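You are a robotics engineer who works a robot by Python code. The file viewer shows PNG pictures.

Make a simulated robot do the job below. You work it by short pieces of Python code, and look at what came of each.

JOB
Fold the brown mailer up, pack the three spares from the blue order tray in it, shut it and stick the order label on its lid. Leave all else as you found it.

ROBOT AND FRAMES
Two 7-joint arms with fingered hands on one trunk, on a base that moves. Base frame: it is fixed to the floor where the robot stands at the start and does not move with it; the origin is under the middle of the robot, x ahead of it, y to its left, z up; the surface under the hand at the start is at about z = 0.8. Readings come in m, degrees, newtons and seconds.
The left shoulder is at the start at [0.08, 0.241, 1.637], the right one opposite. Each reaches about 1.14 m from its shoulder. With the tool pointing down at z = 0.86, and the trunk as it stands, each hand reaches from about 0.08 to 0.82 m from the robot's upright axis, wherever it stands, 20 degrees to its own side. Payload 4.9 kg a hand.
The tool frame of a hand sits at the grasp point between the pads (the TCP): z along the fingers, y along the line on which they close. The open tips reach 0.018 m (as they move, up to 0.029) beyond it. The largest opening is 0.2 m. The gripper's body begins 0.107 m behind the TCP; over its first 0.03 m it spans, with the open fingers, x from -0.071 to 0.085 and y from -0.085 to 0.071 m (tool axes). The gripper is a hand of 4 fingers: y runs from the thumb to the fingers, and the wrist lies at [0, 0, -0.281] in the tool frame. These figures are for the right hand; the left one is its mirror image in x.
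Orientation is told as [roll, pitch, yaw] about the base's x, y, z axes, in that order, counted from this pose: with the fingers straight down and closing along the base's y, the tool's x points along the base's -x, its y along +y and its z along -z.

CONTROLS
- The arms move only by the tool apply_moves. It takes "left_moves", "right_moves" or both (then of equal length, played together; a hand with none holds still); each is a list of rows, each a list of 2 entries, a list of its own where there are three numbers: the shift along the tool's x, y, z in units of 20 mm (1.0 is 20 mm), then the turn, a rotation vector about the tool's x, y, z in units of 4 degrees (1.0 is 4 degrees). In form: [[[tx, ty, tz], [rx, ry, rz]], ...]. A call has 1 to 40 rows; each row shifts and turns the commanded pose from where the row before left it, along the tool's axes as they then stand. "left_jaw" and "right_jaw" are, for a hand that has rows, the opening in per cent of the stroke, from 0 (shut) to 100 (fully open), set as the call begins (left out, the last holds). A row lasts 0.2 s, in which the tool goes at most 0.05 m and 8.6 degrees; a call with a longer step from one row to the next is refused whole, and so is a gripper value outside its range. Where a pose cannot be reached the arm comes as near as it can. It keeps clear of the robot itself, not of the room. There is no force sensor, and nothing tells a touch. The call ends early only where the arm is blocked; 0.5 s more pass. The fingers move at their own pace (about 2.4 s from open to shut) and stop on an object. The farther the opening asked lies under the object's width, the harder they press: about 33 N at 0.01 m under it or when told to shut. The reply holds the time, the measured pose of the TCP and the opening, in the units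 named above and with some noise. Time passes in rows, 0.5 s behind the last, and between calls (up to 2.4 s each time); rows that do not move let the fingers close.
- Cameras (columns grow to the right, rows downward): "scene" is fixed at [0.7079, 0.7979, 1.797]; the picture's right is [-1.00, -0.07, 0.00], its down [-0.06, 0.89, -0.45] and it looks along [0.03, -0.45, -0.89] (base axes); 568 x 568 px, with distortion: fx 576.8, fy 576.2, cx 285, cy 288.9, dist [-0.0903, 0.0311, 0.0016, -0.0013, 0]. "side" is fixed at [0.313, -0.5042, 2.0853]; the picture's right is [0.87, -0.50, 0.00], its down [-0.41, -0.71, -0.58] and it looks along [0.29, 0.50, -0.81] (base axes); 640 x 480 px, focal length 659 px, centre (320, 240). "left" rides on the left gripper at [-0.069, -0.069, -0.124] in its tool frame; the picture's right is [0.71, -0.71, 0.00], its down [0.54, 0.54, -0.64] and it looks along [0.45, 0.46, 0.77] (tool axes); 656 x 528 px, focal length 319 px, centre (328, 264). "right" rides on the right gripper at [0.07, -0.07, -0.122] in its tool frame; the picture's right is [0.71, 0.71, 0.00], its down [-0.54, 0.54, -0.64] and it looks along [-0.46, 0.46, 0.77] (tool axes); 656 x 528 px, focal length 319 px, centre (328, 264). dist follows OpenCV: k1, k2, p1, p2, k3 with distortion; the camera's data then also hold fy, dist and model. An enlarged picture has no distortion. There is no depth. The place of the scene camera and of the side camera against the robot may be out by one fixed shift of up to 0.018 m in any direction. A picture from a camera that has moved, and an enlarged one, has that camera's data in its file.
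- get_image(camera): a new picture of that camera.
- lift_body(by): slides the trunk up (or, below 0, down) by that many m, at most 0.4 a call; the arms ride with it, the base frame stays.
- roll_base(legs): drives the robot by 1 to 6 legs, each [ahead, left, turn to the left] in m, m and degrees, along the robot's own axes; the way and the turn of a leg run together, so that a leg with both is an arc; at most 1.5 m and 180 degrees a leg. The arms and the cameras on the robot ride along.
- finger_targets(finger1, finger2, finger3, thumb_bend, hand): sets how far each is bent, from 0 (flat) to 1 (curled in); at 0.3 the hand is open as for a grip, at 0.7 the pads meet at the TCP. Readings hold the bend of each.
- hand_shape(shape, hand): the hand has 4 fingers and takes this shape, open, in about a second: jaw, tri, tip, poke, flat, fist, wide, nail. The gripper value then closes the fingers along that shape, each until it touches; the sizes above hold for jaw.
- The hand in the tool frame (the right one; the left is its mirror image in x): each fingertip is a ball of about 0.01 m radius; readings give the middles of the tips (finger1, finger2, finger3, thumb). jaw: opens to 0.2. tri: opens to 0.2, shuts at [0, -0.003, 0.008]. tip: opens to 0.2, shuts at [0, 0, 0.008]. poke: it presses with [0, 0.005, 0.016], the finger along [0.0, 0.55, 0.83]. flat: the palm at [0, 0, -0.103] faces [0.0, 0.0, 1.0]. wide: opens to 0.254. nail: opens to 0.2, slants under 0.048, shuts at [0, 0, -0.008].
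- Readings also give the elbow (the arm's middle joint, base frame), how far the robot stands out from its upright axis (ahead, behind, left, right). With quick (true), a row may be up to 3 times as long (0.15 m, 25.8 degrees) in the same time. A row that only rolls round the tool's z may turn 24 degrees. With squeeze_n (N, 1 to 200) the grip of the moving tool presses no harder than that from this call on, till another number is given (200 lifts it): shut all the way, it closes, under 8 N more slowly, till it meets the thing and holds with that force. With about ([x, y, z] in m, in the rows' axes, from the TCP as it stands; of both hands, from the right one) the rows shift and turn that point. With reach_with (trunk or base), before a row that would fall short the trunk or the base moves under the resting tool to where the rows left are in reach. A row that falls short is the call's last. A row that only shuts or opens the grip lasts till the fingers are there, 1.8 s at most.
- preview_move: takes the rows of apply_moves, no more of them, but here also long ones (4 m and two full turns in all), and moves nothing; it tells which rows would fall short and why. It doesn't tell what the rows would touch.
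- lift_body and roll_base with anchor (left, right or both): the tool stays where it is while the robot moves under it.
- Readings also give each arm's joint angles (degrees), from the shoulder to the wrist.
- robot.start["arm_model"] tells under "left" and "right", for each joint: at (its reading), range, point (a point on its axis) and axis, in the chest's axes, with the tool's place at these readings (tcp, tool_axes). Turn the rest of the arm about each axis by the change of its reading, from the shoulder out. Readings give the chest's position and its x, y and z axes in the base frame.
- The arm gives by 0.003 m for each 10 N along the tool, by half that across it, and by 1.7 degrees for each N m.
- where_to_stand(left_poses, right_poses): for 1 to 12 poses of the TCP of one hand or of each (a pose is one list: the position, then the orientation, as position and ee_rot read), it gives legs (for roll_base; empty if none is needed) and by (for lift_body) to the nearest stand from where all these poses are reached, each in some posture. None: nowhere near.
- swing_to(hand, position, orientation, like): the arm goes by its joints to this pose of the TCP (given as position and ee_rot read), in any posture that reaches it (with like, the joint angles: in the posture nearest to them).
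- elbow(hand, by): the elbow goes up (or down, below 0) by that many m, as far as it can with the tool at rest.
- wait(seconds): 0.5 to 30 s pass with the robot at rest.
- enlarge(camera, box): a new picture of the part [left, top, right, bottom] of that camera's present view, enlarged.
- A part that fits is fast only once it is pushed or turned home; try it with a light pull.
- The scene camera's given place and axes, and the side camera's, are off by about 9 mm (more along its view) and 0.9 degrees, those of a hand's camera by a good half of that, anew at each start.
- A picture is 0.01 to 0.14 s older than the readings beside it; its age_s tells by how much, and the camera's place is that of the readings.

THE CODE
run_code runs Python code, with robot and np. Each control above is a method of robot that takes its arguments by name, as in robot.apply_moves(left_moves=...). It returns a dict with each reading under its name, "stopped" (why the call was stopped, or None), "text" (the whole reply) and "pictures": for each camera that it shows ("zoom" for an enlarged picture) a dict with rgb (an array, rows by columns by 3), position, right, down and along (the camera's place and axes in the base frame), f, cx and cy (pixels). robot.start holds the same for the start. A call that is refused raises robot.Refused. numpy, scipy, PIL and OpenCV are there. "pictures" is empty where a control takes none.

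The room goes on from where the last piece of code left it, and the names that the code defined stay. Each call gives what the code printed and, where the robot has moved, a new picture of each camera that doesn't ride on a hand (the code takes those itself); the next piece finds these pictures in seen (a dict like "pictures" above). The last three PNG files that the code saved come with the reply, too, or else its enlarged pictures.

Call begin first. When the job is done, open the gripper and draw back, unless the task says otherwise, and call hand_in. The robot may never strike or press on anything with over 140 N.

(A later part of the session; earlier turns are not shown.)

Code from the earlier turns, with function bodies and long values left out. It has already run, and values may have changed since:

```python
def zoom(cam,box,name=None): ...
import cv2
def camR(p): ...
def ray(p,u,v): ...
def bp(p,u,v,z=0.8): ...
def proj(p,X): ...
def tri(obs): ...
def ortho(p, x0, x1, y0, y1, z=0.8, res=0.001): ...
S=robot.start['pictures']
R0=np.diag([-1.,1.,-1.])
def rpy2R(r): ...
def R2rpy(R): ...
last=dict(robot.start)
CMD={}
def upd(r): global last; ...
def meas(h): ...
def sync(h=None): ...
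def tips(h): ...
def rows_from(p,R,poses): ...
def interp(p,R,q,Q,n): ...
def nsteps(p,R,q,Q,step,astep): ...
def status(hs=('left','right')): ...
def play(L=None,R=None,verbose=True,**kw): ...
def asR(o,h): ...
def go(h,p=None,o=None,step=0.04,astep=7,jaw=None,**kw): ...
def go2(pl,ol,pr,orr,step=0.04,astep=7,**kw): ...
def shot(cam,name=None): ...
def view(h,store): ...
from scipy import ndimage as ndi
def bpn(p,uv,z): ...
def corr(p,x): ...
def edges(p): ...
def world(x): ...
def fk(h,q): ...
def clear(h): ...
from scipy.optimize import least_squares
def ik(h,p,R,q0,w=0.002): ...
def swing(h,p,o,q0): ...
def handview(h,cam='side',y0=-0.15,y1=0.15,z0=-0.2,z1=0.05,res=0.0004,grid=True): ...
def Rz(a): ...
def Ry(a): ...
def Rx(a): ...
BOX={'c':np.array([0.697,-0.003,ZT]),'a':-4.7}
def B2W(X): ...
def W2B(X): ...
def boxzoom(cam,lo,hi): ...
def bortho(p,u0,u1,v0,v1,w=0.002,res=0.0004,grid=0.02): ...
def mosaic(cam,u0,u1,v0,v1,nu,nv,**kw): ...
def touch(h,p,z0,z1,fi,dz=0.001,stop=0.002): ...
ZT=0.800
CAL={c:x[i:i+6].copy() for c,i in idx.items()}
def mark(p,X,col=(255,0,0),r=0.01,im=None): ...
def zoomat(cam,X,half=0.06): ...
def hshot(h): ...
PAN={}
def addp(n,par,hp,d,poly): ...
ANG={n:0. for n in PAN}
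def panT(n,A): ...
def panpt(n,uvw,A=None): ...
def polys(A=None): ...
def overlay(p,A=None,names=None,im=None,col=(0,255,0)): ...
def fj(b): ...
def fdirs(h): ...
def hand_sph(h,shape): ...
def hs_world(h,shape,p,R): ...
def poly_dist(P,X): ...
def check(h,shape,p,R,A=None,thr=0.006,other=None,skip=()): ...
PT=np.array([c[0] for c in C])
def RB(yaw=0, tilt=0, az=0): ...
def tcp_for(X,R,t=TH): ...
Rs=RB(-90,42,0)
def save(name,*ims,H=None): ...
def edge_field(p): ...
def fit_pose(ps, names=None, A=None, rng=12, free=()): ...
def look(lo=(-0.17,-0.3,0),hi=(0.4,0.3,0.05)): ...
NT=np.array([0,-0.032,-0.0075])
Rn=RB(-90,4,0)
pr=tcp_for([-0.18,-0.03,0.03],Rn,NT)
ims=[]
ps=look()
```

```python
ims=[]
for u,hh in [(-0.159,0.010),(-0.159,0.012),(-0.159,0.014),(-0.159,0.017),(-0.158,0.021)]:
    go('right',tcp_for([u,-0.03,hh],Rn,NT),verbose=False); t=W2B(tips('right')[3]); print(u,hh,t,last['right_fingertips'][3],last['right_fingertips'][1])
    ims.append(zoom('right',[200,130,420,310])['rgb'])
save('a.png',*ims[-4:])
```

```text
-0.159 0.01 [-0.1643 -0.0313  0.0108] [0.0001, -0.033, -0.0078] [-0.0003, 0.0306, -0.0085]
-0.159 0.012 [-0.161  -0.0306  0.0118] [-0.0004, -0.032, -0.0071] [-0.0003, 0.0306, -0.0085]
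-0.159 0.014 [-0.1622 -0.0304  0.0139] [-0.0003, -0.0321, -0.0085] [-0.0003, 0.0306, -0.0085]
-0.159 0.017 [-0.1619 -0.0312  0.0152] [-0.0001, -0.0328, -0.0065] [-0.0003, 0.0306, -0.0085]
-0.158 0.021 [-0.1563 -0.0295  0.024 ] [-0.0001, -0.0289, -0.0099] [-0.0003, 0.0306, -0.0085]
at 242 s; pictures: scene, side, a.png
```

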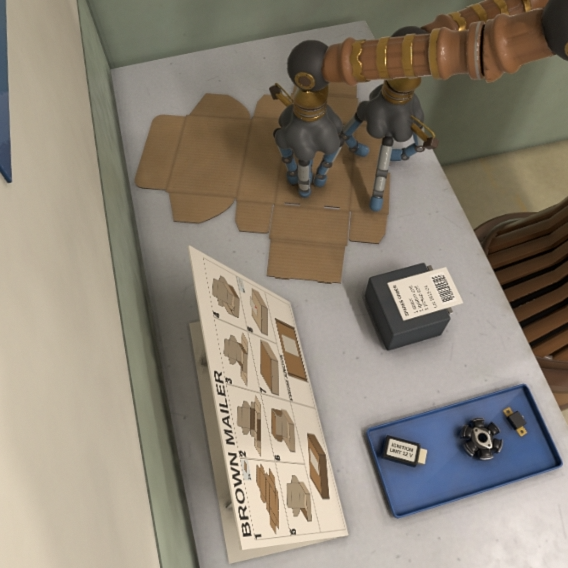

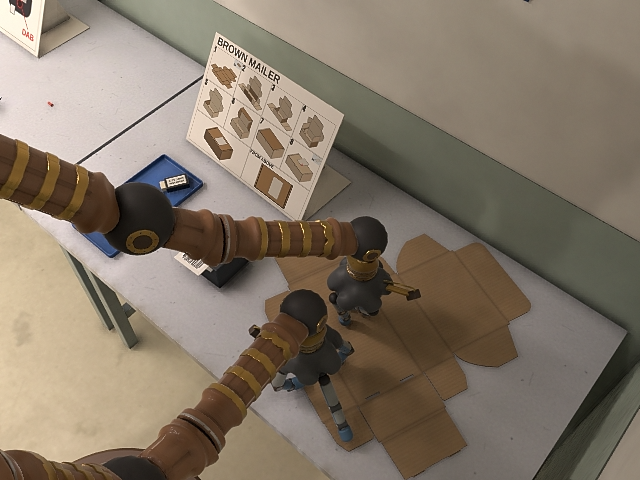

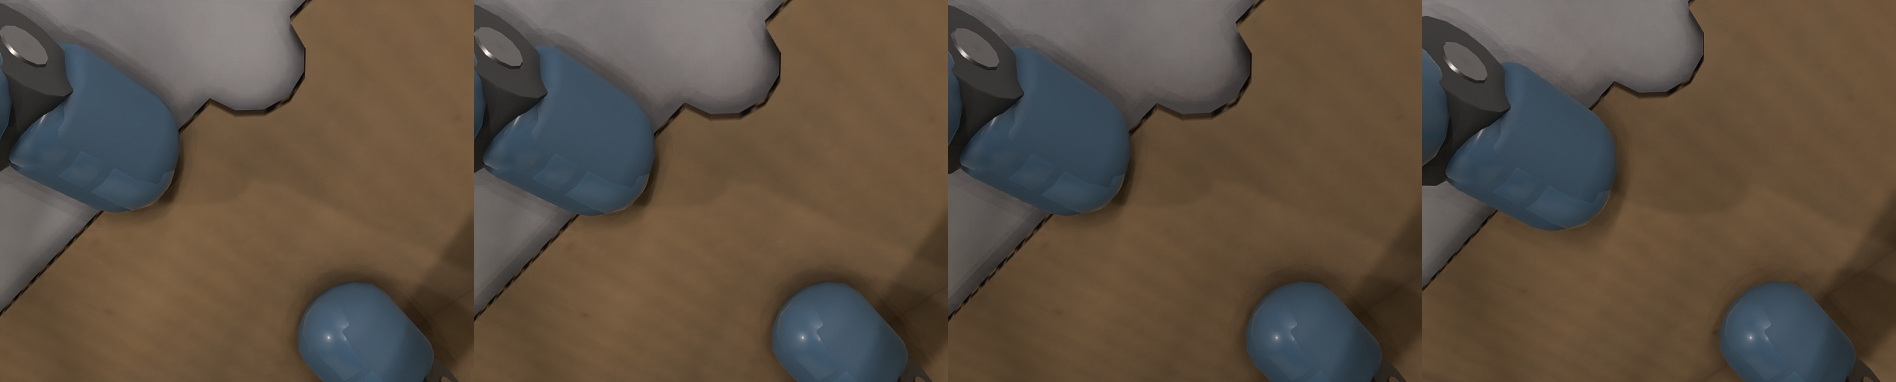

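```python
go('right',CMD['right'][0]+[-0.03,0,0.03],step=0.02); go('right',[0.50,-0.25,0.97],RB(-90,15,0))
go('left',CMD['left'][0]+[0,0,0.03],step=0.01); go('left',CMD['left'][0]+[-0.02,0,0.07])
upd(robot.hand_shape(shape='jaw',hand='left')); go('left',jaw=55)
upd(robot.hand_shape(shape='poke',hand='right'))
ps=look(); fit_pose(ps,rng=16)
sc=corr(S['scene'],CAL['scene']); sd=corr(S['side'],CAL['side'])
E1=np.array([bp(sc,365,20,.8),bp(sc,568,432,.8),bp(sd,335,479,.8),bp(sd,20,207,.8)]); print(E1)
T0=E1[0].copy(); eT=(E1[3]-E1[0]); eT/=np.linalg.norm(eT); nT=np.array([eT[1],-eT[0],0]); aT=np.degrees(np.arctan2(nT[1],nT[0])); print(aT,(E1-T0)@nT)
def SD(s,d,z=ZT): return np.array([*(T0+eT*(s-0.05)+nT*d)[:2],z])
def toSD(X): X=np.asarray(X); return np.c_[np.atleast_2d((X-T0)@eT+0.05).T,np.atleast_2d((X-T0)@nT).T]
print('printer',toSD(PT),'box',toSD(BOX['c']))
s0,d0=toSD(BOX['c'])[0]; a0=BOX['a']
way=[(s0,d0,a0),(0.43,d0-0.01,a0+3),(0.43,0.15,aT-6),(0.44,0.045,aT)]
path=[]
for A_,B_ in zip(way,way[1:]):
    n=int(max(np.hypot(B_[0]-A_[0],B_[1]-A_[1])/0.01,abs(B_[2]-A_[2])/1.5))+1
    path+=[np.array(A_)+(np.array(B_)-A_)*i/n for i in range(1,n+1)]
keep=dict(BOX); cl=[]
for s_,d_,a_ in path:
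    BOX['c']=SD(s_,d_);BOX['a']=a_; V=np.vstack([np.vstack([P,(P+np.roll(P,1,0))/2]) for P in polys().values()]); V[:,2]=PT[0,2]
    cl.append((poly_dist(PT,V).min(),toSD(V)[:,0].min(),toSD(V)[:,1].max()))
BOX.update(keep); print(np.array(cl).min(0),np.array(cl).max(0),len(path))
save('a.png',*[overlay(p) for p in ps])
```

```text
right p [ 0.5479 -0.0224  0.8468] rpy [4.2, 0.1, -93.1] err mm [-0.9 -1.4  1. ] deg [ 0.1 -0.2  0.1] w 0.0431
right p [ 0.4989 -0.2473  0.9692] rpy [14.8, -0.1, -93.0] err mm [-1.1  2.7 -0.8] deg [-0.1  0.2  0.2] w 0.0431
left p [0.7252 0.0527 0.8539] rpy [-0.6, 0.1, -4.5] err mm [ 1.  -0.5 -1.1] deg [0.1 0.1 0.2] w 0.0
left p [0.7055 0.0528 0.9252] rpy [-0.6, -0.2, -4.7] err mm [ 1.3 -0.4  0.2] deg [ 0.1 -0.2 -0. ] w 0.0
left p [0.7069 0.0519 0.9256] rpy [-0.5, 0.1, -4.7] err mm [ 2.7 -1.3  0.6] deg [ 0.2  0.1 -0. ] w 0.1095
pose [ 0.7086  0.0009 -2.2672] n 650 med 0.38
[[ 0.6071 -0.4797  0.8   ]
 [ 0.245   0.5521  0.8   ]
 [ 0.5125 -0.2143  0.8   ]
 [ 0.178   0.7312  0.8   ]]
19.516016922739457 [ 0.      0.0034 -0.0005 -0.    ]
printer [[0.7981 0.1541]
 [0.7987 0.2601]
 [0.9149 0.2568]
 [0.9121 0.1501]] box [[0.4691 0.2562]]
[0.0539 0.1342 0.43  ] [0.0828 0.1678 0.6435] 26
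at 253 s; pictures: scene, side, a.png
```

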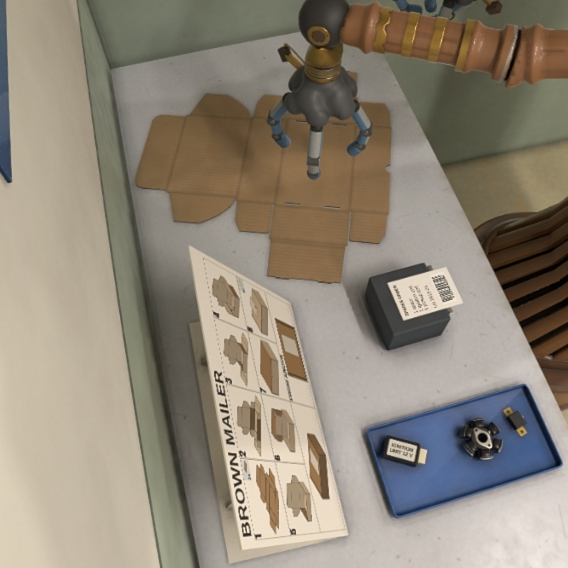

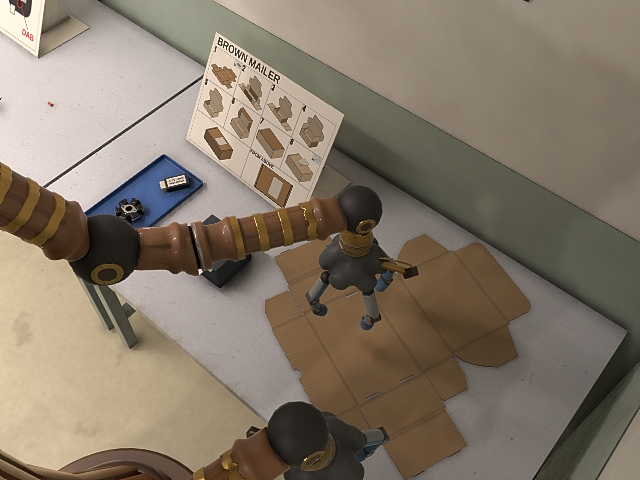

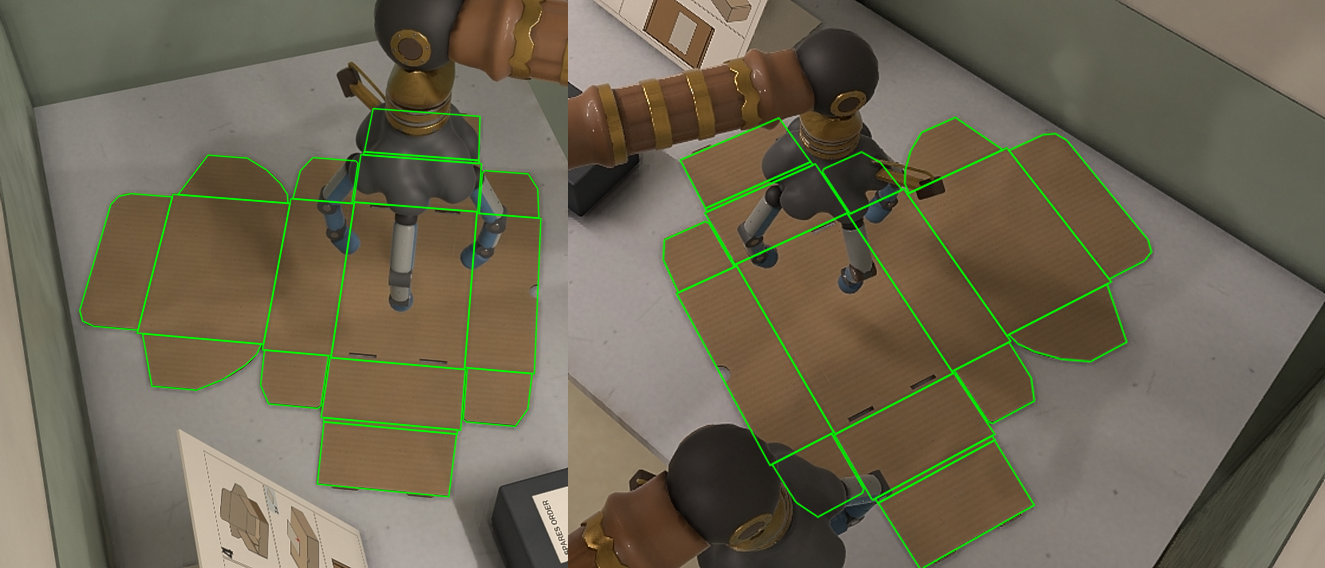

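```python
go('left',[0.58,0.24,1.02],[0,-10,0]); clear('left')
upd(robot.hand_shape(shape='jaw',hand='right')); go('right',jaw=70)
go('right',B2W([0.06,0,0.10]),RB(-45,0,0)); go('right',B2W([0.06,0,0.03]),step=0.02); clear('right')
for hh in [0.022,0.019,0.017,0.016]:
    go('right',B2W([0.06,0,hh])); print(W2B(tips('right'))[:,2])
```

```text
left p [0.5805 0.2426 1.019 ] rpy [0.0, -10.0, 0.0] err mm [ 0.5  2.6 -1. ] deg [-0.  0. -0.] w 0.1096
left elbow [0.1271 0.2404 1.1889] wall clr elbow 0.893 wrist 0.762 q [-18.4, 1.1, 18.9, 109.7, -0.3, -100.7, 89.5]
right p [ 0.4986 -0.2472  0.9704] rpy [14.8, -0.1, -92.9] err mm [-1.4  2.8  0.4] deg [-0.1  0.2  0.3] w 0.1398
right p [0.7661 0.001  0.9014] rpy [-0.2, 0.1, -47.0] err mm [-2.5  2.5  1.4] deg [-0.1  0.2  0.3] w 0.1398
right p [0.7681 0.0011 0.8843] rpy [-0.2, 0.1, -47.0] err mm [-0.5  2.6 54.3] deg [-0.1  0.2  0.3] w 0.1398
right elbow [ 0.4267 -0.1199  1.3801] wall clr elbow 0.454 wrist 0.456 q [-18.4, 49.7, -6.4, 15.6, 5.4, -65.2, -22.7]
right p [0.7661 0.0009 0.8812] rpy [-0.1, 0.1, -47.0] err mm [-2.5  2.4 59.2] deg [0.  0.1 0.3] w 0.1398
[0.0731 0.0734 0.0737 0.072 ]
right p [0.7665 0.0008 0.8772] rpy [0.0, -0.1, -46.9] err mm [-2.1  2.3 58.2] deg [-0.1 -0.1  0.4] w 0.1398
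[0.0689 0.0695 0.0699 0.0679]
right p [0.7642 0.0021 0.8772] rpy [0.1, -0.2, -46.9] err mm [-4.4  3.6 60.2] deg [-0.1 -0.2  0.4] w 0.1398
[0.0687 0.0696 0.0701 0.0678]
right p [0.7652 0.0012 0.8747] rpy [0.1, -0.2, -46.9] err mm [-3.4  2.7 58.7] deg [-0.1 -0.2  0.4] w 0.1398
[0.0662 0.0671 0.0676 0.0653]
at 266 s; pictures: scene, side
```

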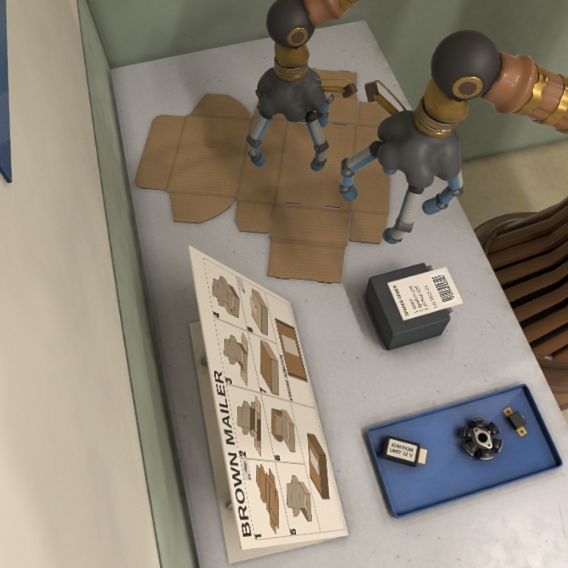

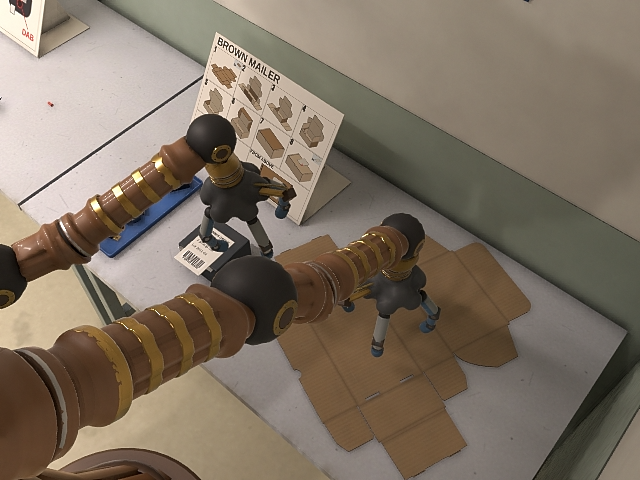

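```python
print(last['text'][:300]); print(last['text'][-400:])
sync('right')
go('right',B2W([0.05,0,0.12]))
r=upd(robot.lift_body(by=-0.06)); sync(); print(r['stopped'],r['chest position']); status(); clear('right')
print(robot.preview_move(right_moves=rows_from(*CMD['right'],[(B2W([0.05,0,0.015]),RB(-45,0,0))]))['text'])
print(robot.preview_move(right_moves=rows_from(*CMD['right'],[(B2W([0.25,0,0.015]),RB(-45,0,0))]))['text'])
```

```text
t: 266.1
left_position: [0.5809, 0.2423, 1.0195]
left_ee_rot: [0.0, -9.9, 0.0]
left_width: 0.1096
left_shape: jaw
left_bend: [0.48, 0.48, 0.48, 0.48]
left_fingertips: [[-0.0652, -0.0001, 0.0078], [0.0009, 0.0644, 0.0074], [0.0641, 0.0004, 0.0078], [0.0002, -0.0652, 0.0086]]
left_joint angles: [-18.5
ngles: [-18.3, 51.1, -10.8, 11.3, 9.3, -61.9, -22.3]
right_elbow: [0.4309, -0.1183, 1.387]
right joints allow a turn about the tool's z of: [190.0, -150.0]
trunk travel left (down, up): [-0.654, 0.186]
robot x, y, heading: [0.0017, 0.0006, -0.1]
stands out: [0.853, 0.3, 0.347, 0.338]
chest position: [0.007, 0.0019, 1.6373]
chest axes: [[1.0, 0.0, -0.0043], [0.0, 1.0, -0.001], [0.0043, 0.001, 1.0]]
right p [ 0.7564 -0.0038  0.9214] rpy [0.0, 0.2, -47.0] err mm [-2.2 -2.7  1.4] deg [ 0.2  0.3 -0.1] w 0.1398
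None [0.0062, 0.0009, 1.5774]
left p [0.5809 0.2435 0.9589] rpy [0.0, -9.9, 0.0] err mm [0. 0. 0.] deg [0. 0. 0.] w 0.1096
right p [ 0.7568 -0.0057  0.8622] rpy [0.0, 0.2, -47.0] err mm [0. 0. 0.] deg [0. 0. 0.] w 0.1398
right elbow [ 0.3794 -0.1485  1.2543] wall clr elbow 0.443 wrist 0.452 q [-16.4, 38.9, -7.2, 41.9, 4.6, -80.4, -21.7]
every row is in reach
right fingertips at the last pose, as now bent (base frame): [[0.707, 0.059, 0.806], [0.819, 0.055, 0.807], [0.814, -0.058, 0.807], [0.701, -0.053, 0.806]]
right hand would fall short: row 1 (row 1: the arm is stretched; short by 0.176 m and 0.0 degrees; no clear posture reaches the last pose from here; it does with the base 0.2 m ahead and 0.0 to the left and the trunk moved by -0.15; with reach_with the robot looks for a place from which the rows are in reach)
right fingertips at the last pose, as now bent (base frame): [[0.906, 0.05, 0.807], [1.019, 0.046, 0.808], [1.014, -0.067, 0.808], [0.901, -0.062, 0.806]]
at 269 s; pictures: scene, side
```

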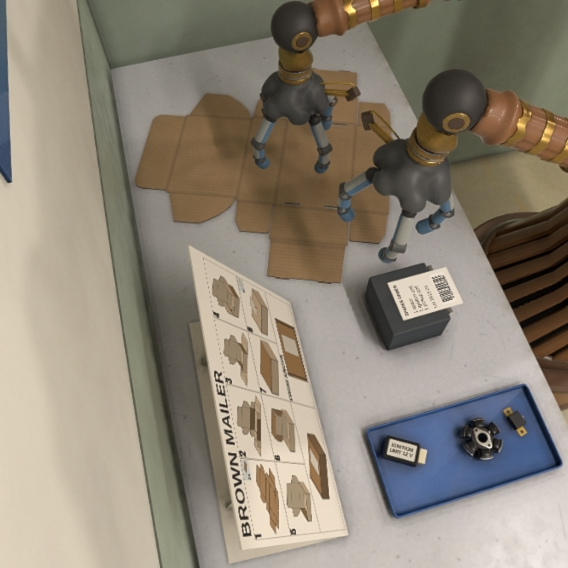

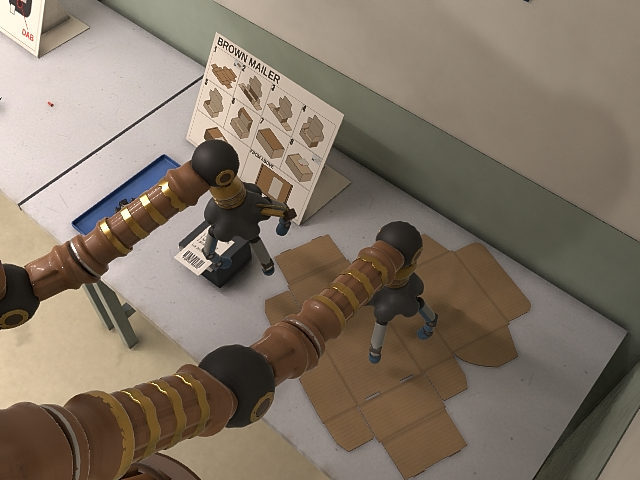

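```python
class Short(Exception): pass
def play(L=None,R=None,verbose=True,tol=0.02,force=False,**kw):
    n=len(L if L is not None else R); HP=[(h,P) for h,P in (('left',L),('right',R)) if P is not None]
    for i in range(0,n,40):
        a={h+'_moves':rows_from(*CMD[h],P[i:i+40]) for h,P in HP}
        if not force:
            t=robot.preview_move(**a)['text']
            if 'every row is in reach' not in t: raise Short(t)
        r=upd(robot.apply_moves(**a,**kw))
        for h,P in HP: CMD[h]=P[i:i+40][-1]
        bad=[h for h,P in HP if np.linalg.norm(meas(h)[0]-CMD[h][0])>tol]
        if r['stopped'] or bad:
            status([h for h,P in HP])
            for h,P in HP: sync(h)
            raise Short('stopped: %s %s'%(r['stopped'],bad))
    if verbose: status([h for h,P in HP])
    return True
go('left',[0.55,0.27,0.99],[0,-15,0])
go('right',B2W([0.05,0,0.03]),RB(-45,0,0),step=0.02)
for hh in [0.022,0.019,0.017,0.016]:
    go('right',B2W([0.05,0,hh])); print(W2B(tips('right'))[:,2])
P=[]
for s_,d_,a_ in path: P.append((SD(s_,d_)+Rz(a_)@[0.05,0,0.016],Rz(a_-45)@R0))
play(R=P[:10]); BOX['c']=SD(*path[9][:2]); BOX['a']=path[9][2]
ps=look(); fit_pose(ps,rng=16); print(path[9],toSD(BOX['c'])); save('a.png',*[overlay(p) for p in ps])
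```

```text
left p [0.5478 0.267  0.9921] rpy [-0.3, -15.2, 0.0] err mm [-2.2 -3.   2.1] deg [-0.3 -0.2 -0.1] w 0.1096
right p [ 0.7591 -0.0007  0.8302] rpy [0.0, -0.2, -47.5] err mm [0.5 0.4 0.2] deg [-0.1 -0.1 -0.2] w 0.1398
right p [0.76   0.0004 0.8223] rpy [0.1, -0.1, -47.5] err mm [1.4 1.5 0.3] deg [-0.  -0.1 -0.2] w 0.1398
[0.014  0.0147 0.015  0.0129]
right p [0.7617 0.0013 0.8222] rpy [0.0, -0.1, -47.5] err mm [3.1 2.4 3.2] deg [-0.1 -0.1 -0.2] w 0.1394
[0.0138 0.0144 0.0146 0.0136]
right p [0.7625 0.0013 0.8216] rpy [0.1, 0.0, -47.5] err mm [3.9 2.4 4.6] deg [ 0.1 -0.1 -0.2] w 0.1395
[0.0133 0.0139 0.0139 0.0129]
right p [0.7627 0.0015 0.8226] rpy [0.2, 0.1, -47.4] err mm [4.1 2.6 6.6] deg [ 0.2 -0.1 -0.1] w 0.1395
[0.014  0.0151 0.0147 0.0137]
right p [ 0.7209 -0.0464  0.822 ] rpy [0.4, 0.0, -38.3] err mm [4.4 2.8 6. ] deg [ 0.3 -0.2 -0.4] w 0.1392
pose [ 0.6856 -0.0575  7.3684] n 165 med 1.28
[0.43   0.1981 7.1244] [[0.4218 0.215 ]]
at 276 s; pictures: scene, side, a.png
```

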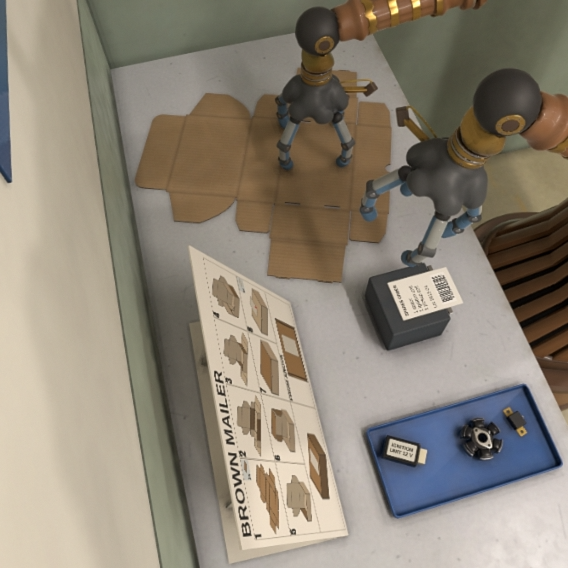

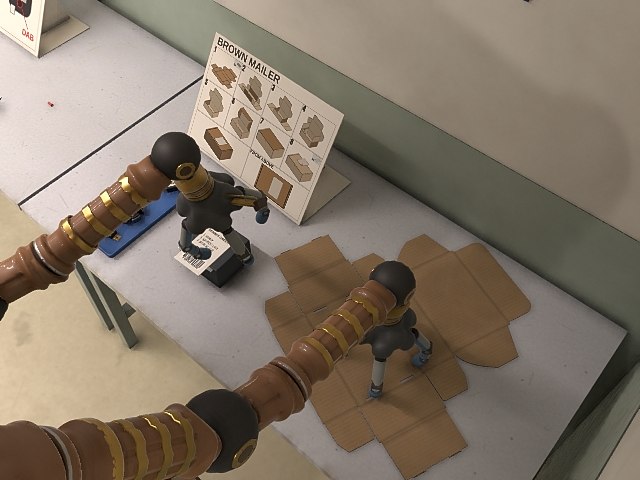

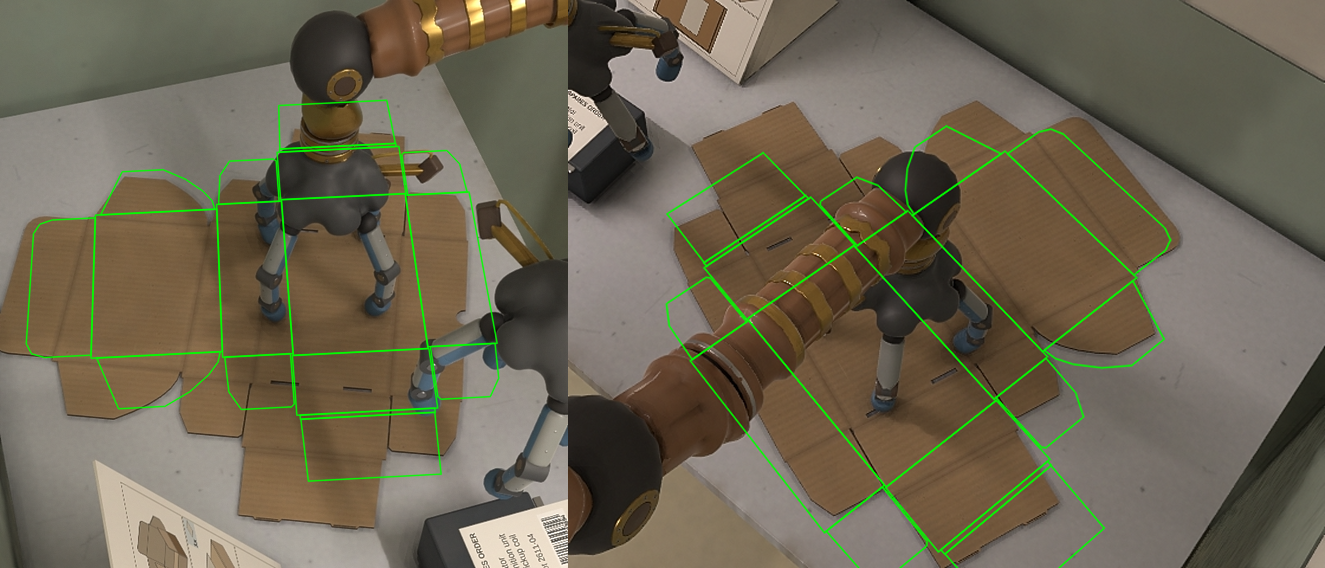

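```python
go('right',CMD['right'][0]+[0,0,0.04],step=0.02)
BOX.update(keep); ps=look(); fit_pose(ps,rng=12)
upd(robot.hand_shape(shape='wide',hand='right'))
go('right',B2W([0.04,0,0.03]),RB(-45,0,0),step=0.02); print(last['right_fingertips'])
for hh in [0.012,0.008,0.005,0.003,0.001,-0.001,-0.003]:
    go('right',B2W([0.04,0,hh]),verbose=False); print(hh,W2B(tips('right'))[:,2],(meas('right')[0]-CMD['right'][0])*1000)
P=[(SD(s_,d_)+Rz(a_)@[0.04,0,-0.003],Rz(a_-45)@R0) for s_,d_,a_ in path]
play(R=P[:3]); print(W2B(tips('right')),last['right_fingertips'])
ps=look(); save('a.png',*[overlay(p) for p in ps])
```

```text
right p [ 0.7201 -0.046   0.8551] rpy [0.0, -0.3, -38.2] err mm [ 3.6  3.2 -0.9] deg [-0.2 -0.2 -0.3] w 0.1408
pose [ 0.7083 -0.0002 -2.1728] n 700 med 0.36
right p [0.7514 0.0016 0.8292] rpy [-0.1, -0.3, -47.1] err mm [ 3.1  3.3 -0.8] deg [-0.3 -0.1  0.1] w 0.2531
[[0.1365, 0.0003, -0.0084], [0.0003, 0.1366, -0.0076], [-0.1371, 0.0005, -0.0082], [-0.0002, -0.1364, -0.0115]]
0.012 [0.0186 0.0185 0.0198 0.0224] [ 1.8004  2.1094 -1.1   ]
0.008 [0.0158 0.0155 0.017  0.0198] [2.0004 1.3094 0.1   ]
0.005 [0.0124 0.0121 0.0136 0.0164] [ 0.2004  0.6094 -0.3   ]
0.003 [0.0132 0.0128 0.0137 0.0163] [2.3004 0.5094 2.    ]
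0.001 [0.0115 0.0111 0.0106 0.0129] [1.8004 0.8094 0.9   ]
-0.001 [0.0106 0.0105 0.0112 0.0124] [1.9004 0.7094 2.6   ]
-0.003 [0.0095 0.0101 0.01   0.0115] [3.1004 2.8094 3.7   ]
right p [ 0.7554 -0.0201  0.8015] rpy [0.5, -0.2, -45.8] err mm [4.6 3.5 4.5] deg [ 0.2 -0.5 -0.3] w 0.2526
[[-0.0499  0.0781  0.0098]
 [ 0.1422  0.0817  0.0111]
 [ 0.1475 -0.1126  0.01  ]
 [-0.0475 -0.117   0.0123]] [[0.1371, 0.0023, -0.0088], [0.0005, 0.1375, -0.0084], [-0.1374, 0.0005, -0.008], [0.0007, -0.1372, -0.012]]
at 286 s; pictures: scene, side, a.png
```

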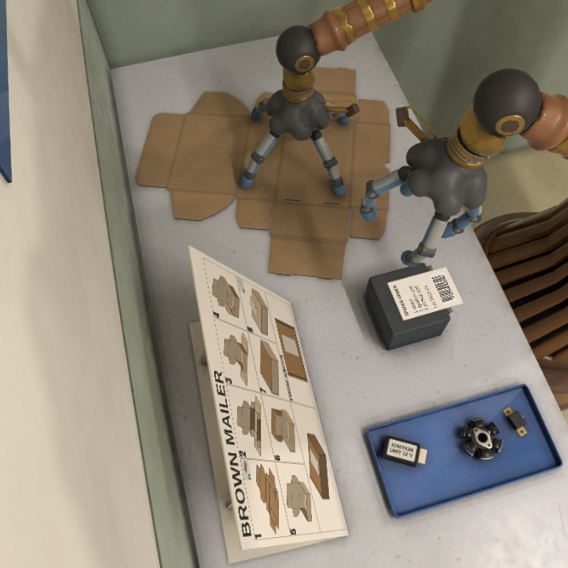

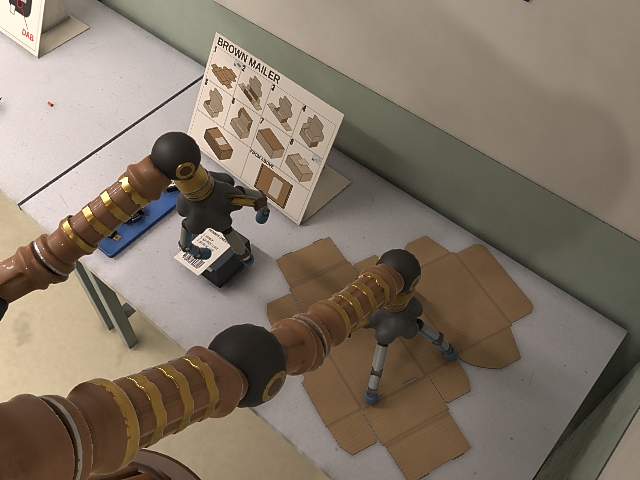

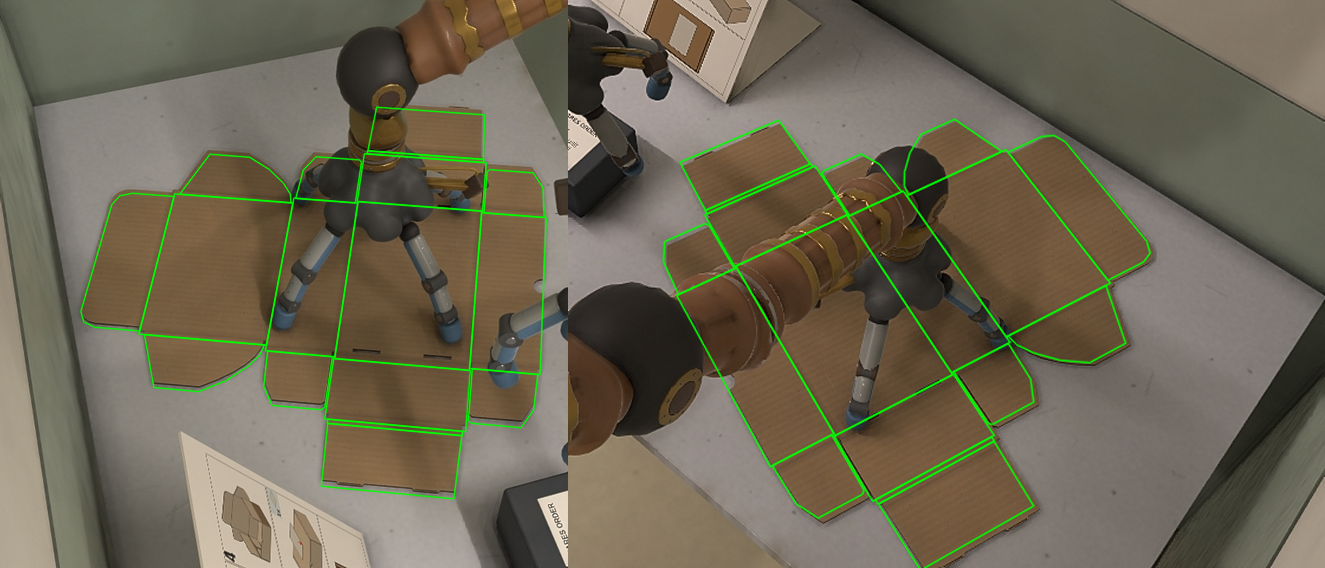

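```python
fit_pose(ps,rng=12); c1=BOX['c'].copy(); h1=meas('right')[0]
P=[(SD(s_,d_)+Rz(a_)@[0.04,0,-0.006],Rz(a_-45)@R0) for s_,d_,a_ in path]
play(R=[P[2]]); print(W2B(tips('right')))
play(R=P[3:6]); h2=meas('right')[0]
BOX['c']=BOX['c']+0.7*np.r_[(h2-h1)[:2],0]; BOX['a']+=2
ps=look(); fit_pose(ps,rng=20); print('hand',h2-h1,'box',BOX['c']-c1); print(W2B(tips('right')))
save('a.png',*[overlay(p) for p in ps])
```

```text
pose [ 0.7098 -0.0073 -1.8145] n 695 med 0.35
right p [ 0.7559 -0.0202  0.8013] rpy [0.5, 0.0, -46.0] err mm [5.1 3.4 7.3] deg [ 0.3 -0.4 -0.5] w 0.2533
[[-0.0535  0.0832  0.0112]
 [ 0.1419  0.0875  0.0109]
 [ 0.1459 -0.1096  0.0108]
 [-0.0498 -0.1094  0.0121]]
right p [ 0.7471 -0.0411  0.8014] rpy [0.6, 0.0, -43.6] err mm [3.9 0.  7.4] deg [ 0.4 -0.4 -0.6] w 0.254
pose [ 0.7047 -0.0213 -0.0742] n 693 med 0.35
hand [-0.0083 -0.021  -0.0001] box [-0.0052 -0.014   0.    ]
[[-0.057   0.0752  0.0105]
 [ 0.139   0.0809  0.0127]
 [ 0.1438 -0.1145  0.0104]
 [-0.0526 -0.1188  0.012 ]]
at 288 s; pictures: scene, side, a.png
```

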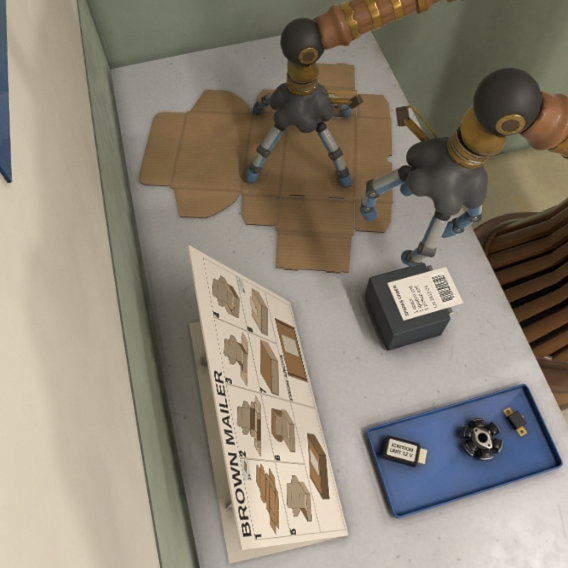

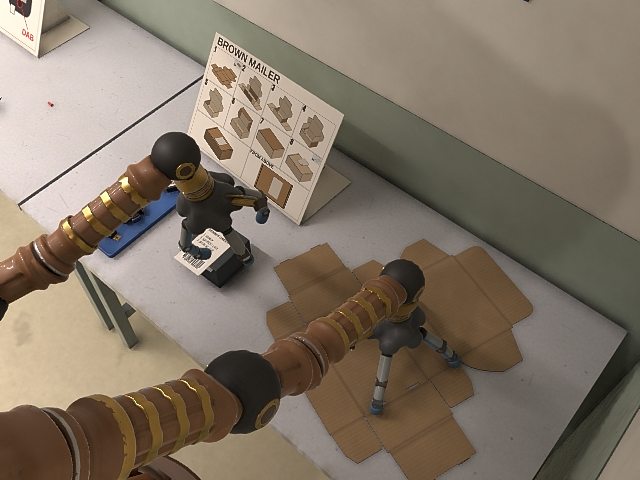

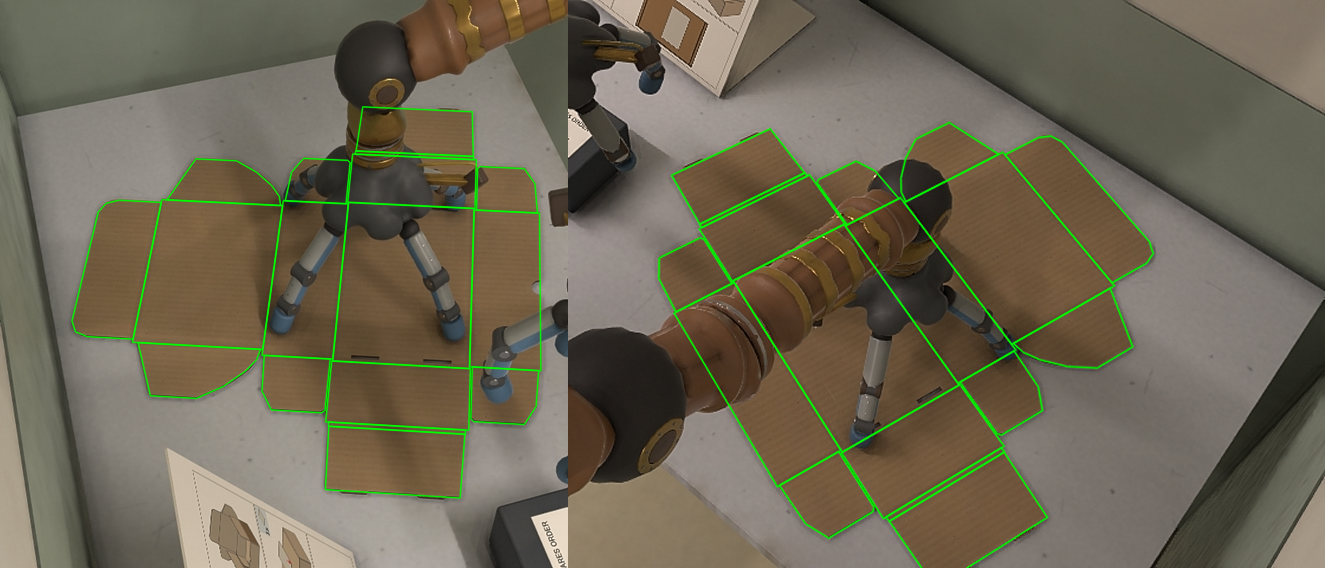

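```python
def pclear():
    V=np.vstack([np.vstack([P,(P+np.roll(P,1,0))/2]) for P in polys().values()]); V[:,2]=PT[0,2]; return poly_dist(PT,V).min()
def drag(h,ds,dd,da,gain=0.75):
    p,R=CMD[h]; c=BOX['c'].copy(); T=eT*ds+nT*dd; n=int(max(np.linalg.norm(T)/0.006,abs(da)/1.0))+1
    P=[(c+T*i/n+Rz(da*i/n)@(p-c),Rz(da*i/n)@R) for i in range(1,n+1)]
    play(**{'L' if h=='left' else 'R':P})
    BOX['c']=c+T*gain; BOX['a']+=da*gain
    ps=look(); fit_pose(ps,rng=20); print('sd',toSD(BOX['c']),'a',BOX['a'],'printer',pclear(),'hand in box',W2B(meas(h)[0])); return ps
ps=drag('right',-0.02,-0.04,4)
ps=drag('right',0.0,-0.045,5)
save('a.png',*[overlay(p) for p in ps]); clear('right')
```

```text
right p [ 0.7179 -0.0658  0.8021] rpy [0.7, 0.0, -39.4] err mm [4.5 4.8 8.1] deg [ 0.5 -0.4 -0.4] w 0.253
pose [ 0.689  -0.0344  1.4345] n 695 med 0.36
sd [[0.4424 0.226 ]] a 1.4345255187670616 printer 0.06120508506789569 hand in box [ 0.0281 -0.0321  0.0021]
right p [ 0.678  -0.0815  0.8023] rpy [0.4, -0.1, -34.6] err mm [3.9 1.9 8.3] deg [ 0.3 -0.3 -0.6] w 0.2539
pose [ 0.6605 -0.045   4.3974] n 680 med 0.39
sd [[0.4419 0.1956]] a 4.3974451057002195 printer 0.06073761957561925 hand in box [ 0.0146 -0.0377  0.0023]
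right elbow [ 0.2875 -0.1993  1.1805] wall clr elbow 0.425 wrist 0.407 q [-9.0, 22.7, -9.4, 60.0, 3.9, -81.7, -38.2]
at 292 s; pictures: scene, side, a.png
```

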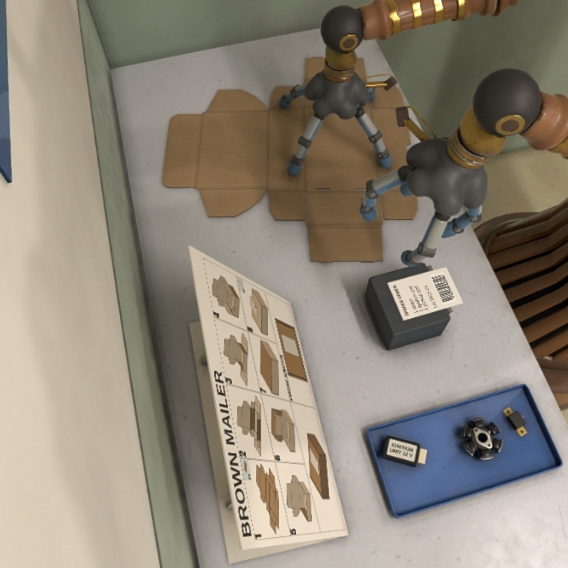

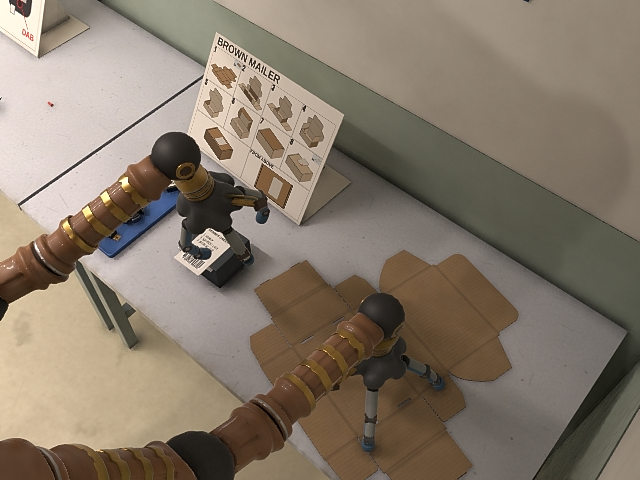

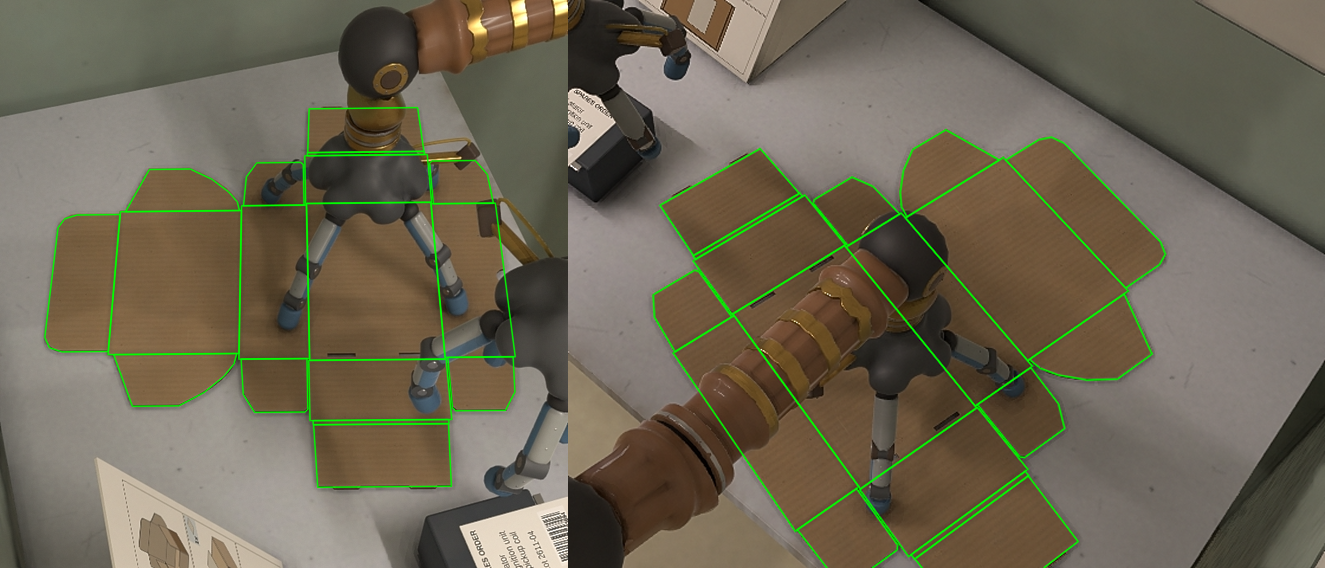

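```python
def replace(h,u,v,yaw=-45,press=-0.005):
    go(h,CMD[h][0]+[0,0,0.03],step=0.02,verbose=False); go(h,B2W([u,v,0.025]),RB(yaw,0,0),verbose=False); go(h,B2W([u,v,press]),step=0.01)
replace('right',0.13,0.0)
ps=drag('right',-0.005,-0.05,7,0.68)
replace('right',0.14,0.0)
ps=drag('right',0.0,-0.06,8,0.68)
save('a.png',*[overlay(p) for p in ps]); clear('right')
```

```text
Traceback (most recent call last):
  File "code35", line 3, in <module>
    replace('right',0.13,0.0)
    ~~~~~~~^^^^^^^^^^^^^^^^^^
  File "code35", line 2, in replace
    go(h,CMD[h][0]+[0,0,0.03],step=0.02,verbose=False); go(h,B2W([u,v,0.025]),RB(yaw,0,0),verbose=False); go(h,B2W([u,v,press]),step=0.01)
                                                        ~~^^^^^^^^^^^^^^^^^^^^^^^^^^^^^^^^^^^^^^^^^^^^^^
  File "code5", line 52, in go
    return play(**{'L' if h=='left' else 'R':P},**kw)
  File "code31", line 8, in play
    if 'every row is in reach' not in t: raise Short(t)
                                         ^^^^^^^^^^^^^^
Short: right hand would fall short: row 4 (row 4: the arm is stretched; short by 0.014 m and 1.0 degrees; the last pose is in reach with the trunk moved by -0.05 m; with reach_with the robot looks for a place from which the rows are in reach)
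right fingertips at the last pose, as now bent (base frame): [[0.687, 0.056, 0.833], [0.881, 0.071, 0.834], [0.896, -0.124, 0.834], [0.703, -0.137, 0.837]]
at 294 s; pictures: scene, side
```

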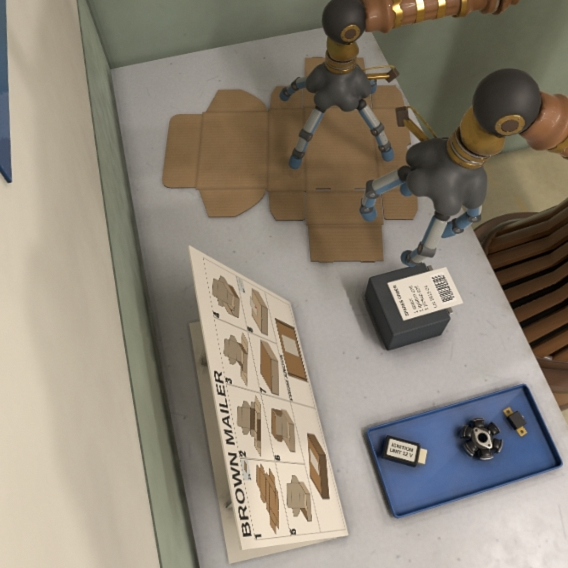

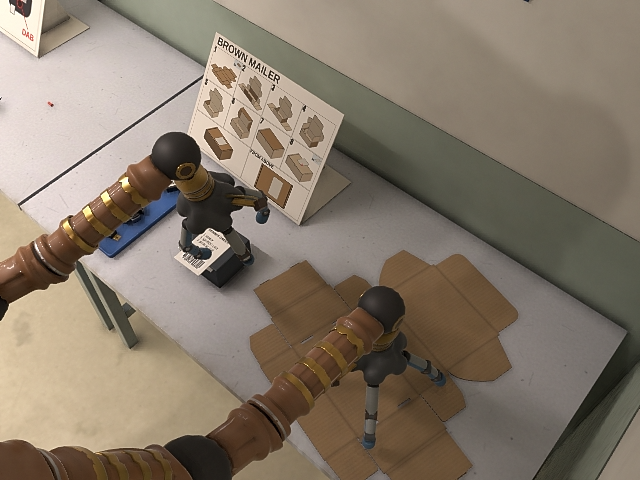

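```python
go('right',B2W([0.085,0,0.025]),RB(-45,0,0),verbose=False); go('right',B2W([0.085,0,-0.005]),step=0.01)
ps=drag('right',-0.005,-0.05,7,0.68)
replace('right',0.11,0.0)
ps=drag('right',0.0,-0.06,8,0.68)
save('a.png',*[overlay(p) for p in ps]); clear('right')
```

```text
right p [ 0.7484 -0.0349  0.8015] rpy [0.5, 0.0, -40.8] err mm [3.1 3.6 6.5] deg [ 0.4 -0.3 -0.2] w 0.254
right p [ 0.7049 -0.0458  0.8011] rpy [0.4, -0.1, -34.4] err mm [6.5 3.8 6.1] deg [ 0.3 -0.3 -0.8] w 0.2528
pose [ 0.6388 -0.0548  7.9095] n 600 med 0.4
sd [[0.4399 0.1718]] a 7.9094505295899245 printer 0.06267901799854987 hand in box [ 0.0667 -0.0002  0.0011]
right p [ 0.7522 -0.037   0.8011] rpy [0.3, 0.0, -37.0] err mm [4.4 2.7 6.1] deg [ 0.2 -0.2  0.1] w 0.2534
right p [ 0.6942 -0.0407  0.8015] rpy [0.4, -0.1, -29.8] err mm [6.1 4.  6.5] deg [ 0.3 -0.3 -0.7] w 0.254
pose [ 0.6046 -0.0657 12.2746] n 531 med 0.39
sd [[0.4411 0.1359]] a 12.274599932818907 printer 0.07236569121889129 hand in box [0.0929 0.0054 0.0015]
right elbow [ 0.3145 -0.1823  1.1987] wall clr elbow 0.432 wrist 0.440 q [-12.1, 27.5, -10.7, 52.6, 5.2, -79.2, -39.6]
at 304 s; pictures: scene, side, a.png
```

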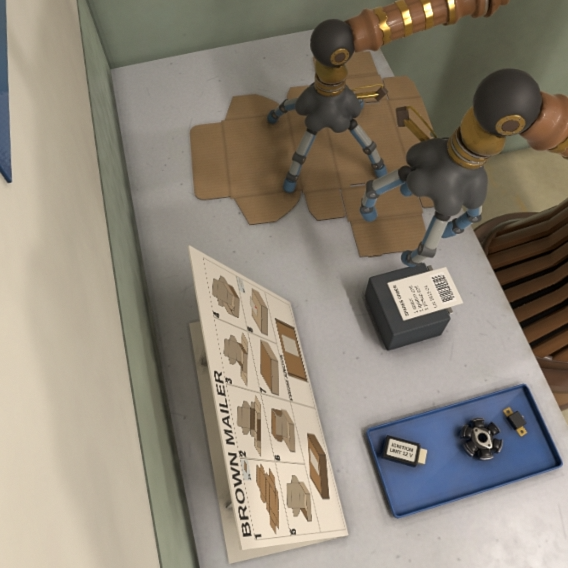

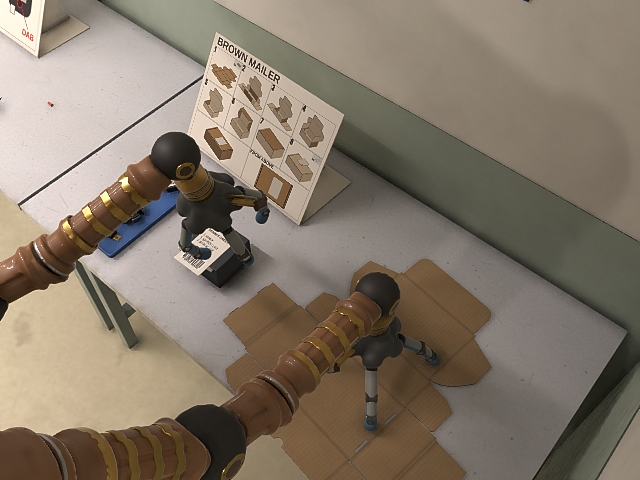

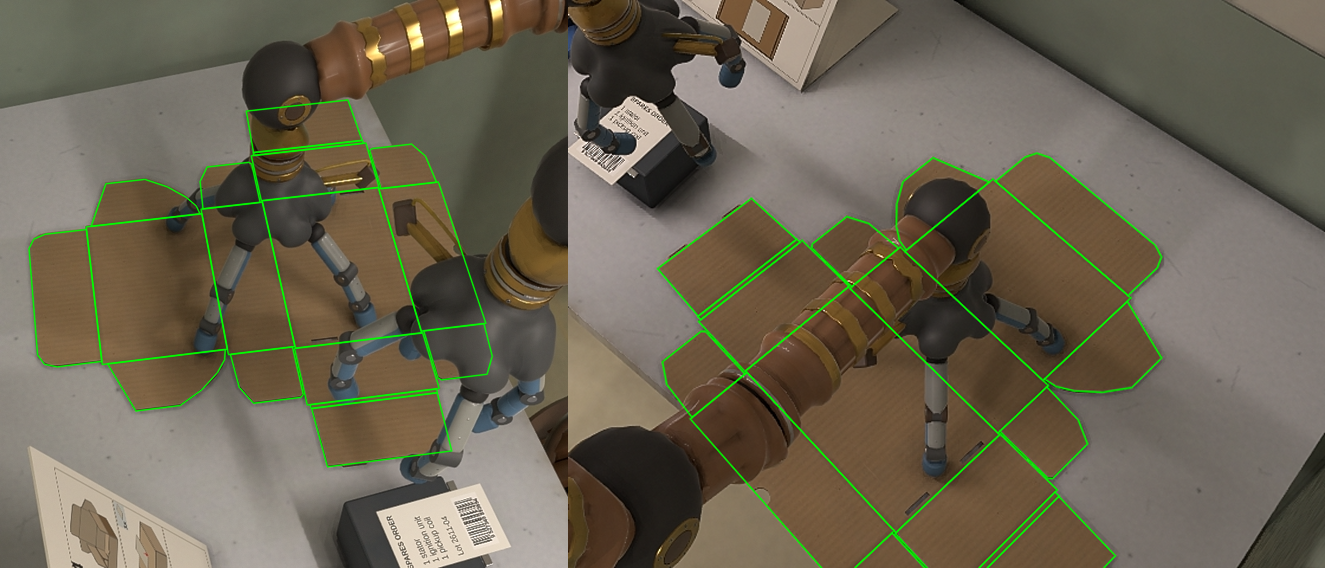

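```python
replace('right',0.14,0.0)
ps=drag('right',0.01,-0.075,8,0.58)
replace('right',0.15,0.0)
s_,d_=toSD(BOX['c'])[0]
ps=drag('right',(0.455-s_)/0.62,(0.048-d_)/0.62,(aT-BOX['a'])/0.62,0.62)
go('right',CMD['right'][0]+[0,0,0.04],step=0.02)
ps=look(); fit_pose(ps); print(toSD(BOX['c']))
save('a.png',*[overlay(p) for p in ps]); clear('right')
```

```text
right p [ 0.7464 -0.033   0.7993] rpy [0.5, -0.3, -32.5] err mm [5.  2.9 4.3] deg [ 0.3 -0.5  0.2] w 0.2541
right p [ 0.6668 -0.0298  0.8012] rpy [0.3, 0.1, -25.2] err mm [4.9 3.  6.2] deg [ 0.3 -0.  -0.5] w 0.2537
pose [ 0.5595 -0.0744 17.3408] n 481 med 0.39
sd [[0.448  0.0905]] a 17.34083230459064 printer 0.06610278684513649 hand in box [0.1157 0.0105 0.0012]
right p [ 0.7056 -0.0278  0.8005] rpy [0.4, -0.1, -27.5] err mm [2.9 1.8 5.5] deg [ 0.3 -0.3  0.2] w 0.2537
right p [ 0.6363 -0.0321  0.8   ] rpy [0.3, -0.2, -24.5] err mm [5.  1.2 5. ] deg [ 0.2 -0.3 -0.3] w 0.2537
pose [ 0.511  -0.0834 20.0883] n 437 med 0.42
sd [[0.4557 0.0418]] a 20.088301590761986 printer 0.06998473064798859 hand in box [0.1353 0.0051 0.    ]
right p [ 0.6326 -0.033   0.8361] rpy [0.1, -0.2, -24.3] err mm [1.3 0.3 1.1] deg [ 0.  -0.2 -0.1] w 0.2528
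pose [ 0.5094 -0.0836 20.123 ] n 407 med 0.42
[[0.456  0.0402]]
right elbow [ 0.2477 -0.1979  1.1635] wall clr elbow 0.440 wrist 0.469 q [-11.7, 17.9, -12.5, 72.1, 3.7, -89.2, -42.1]
at 317 s; pictures: scene, side, a.png
```

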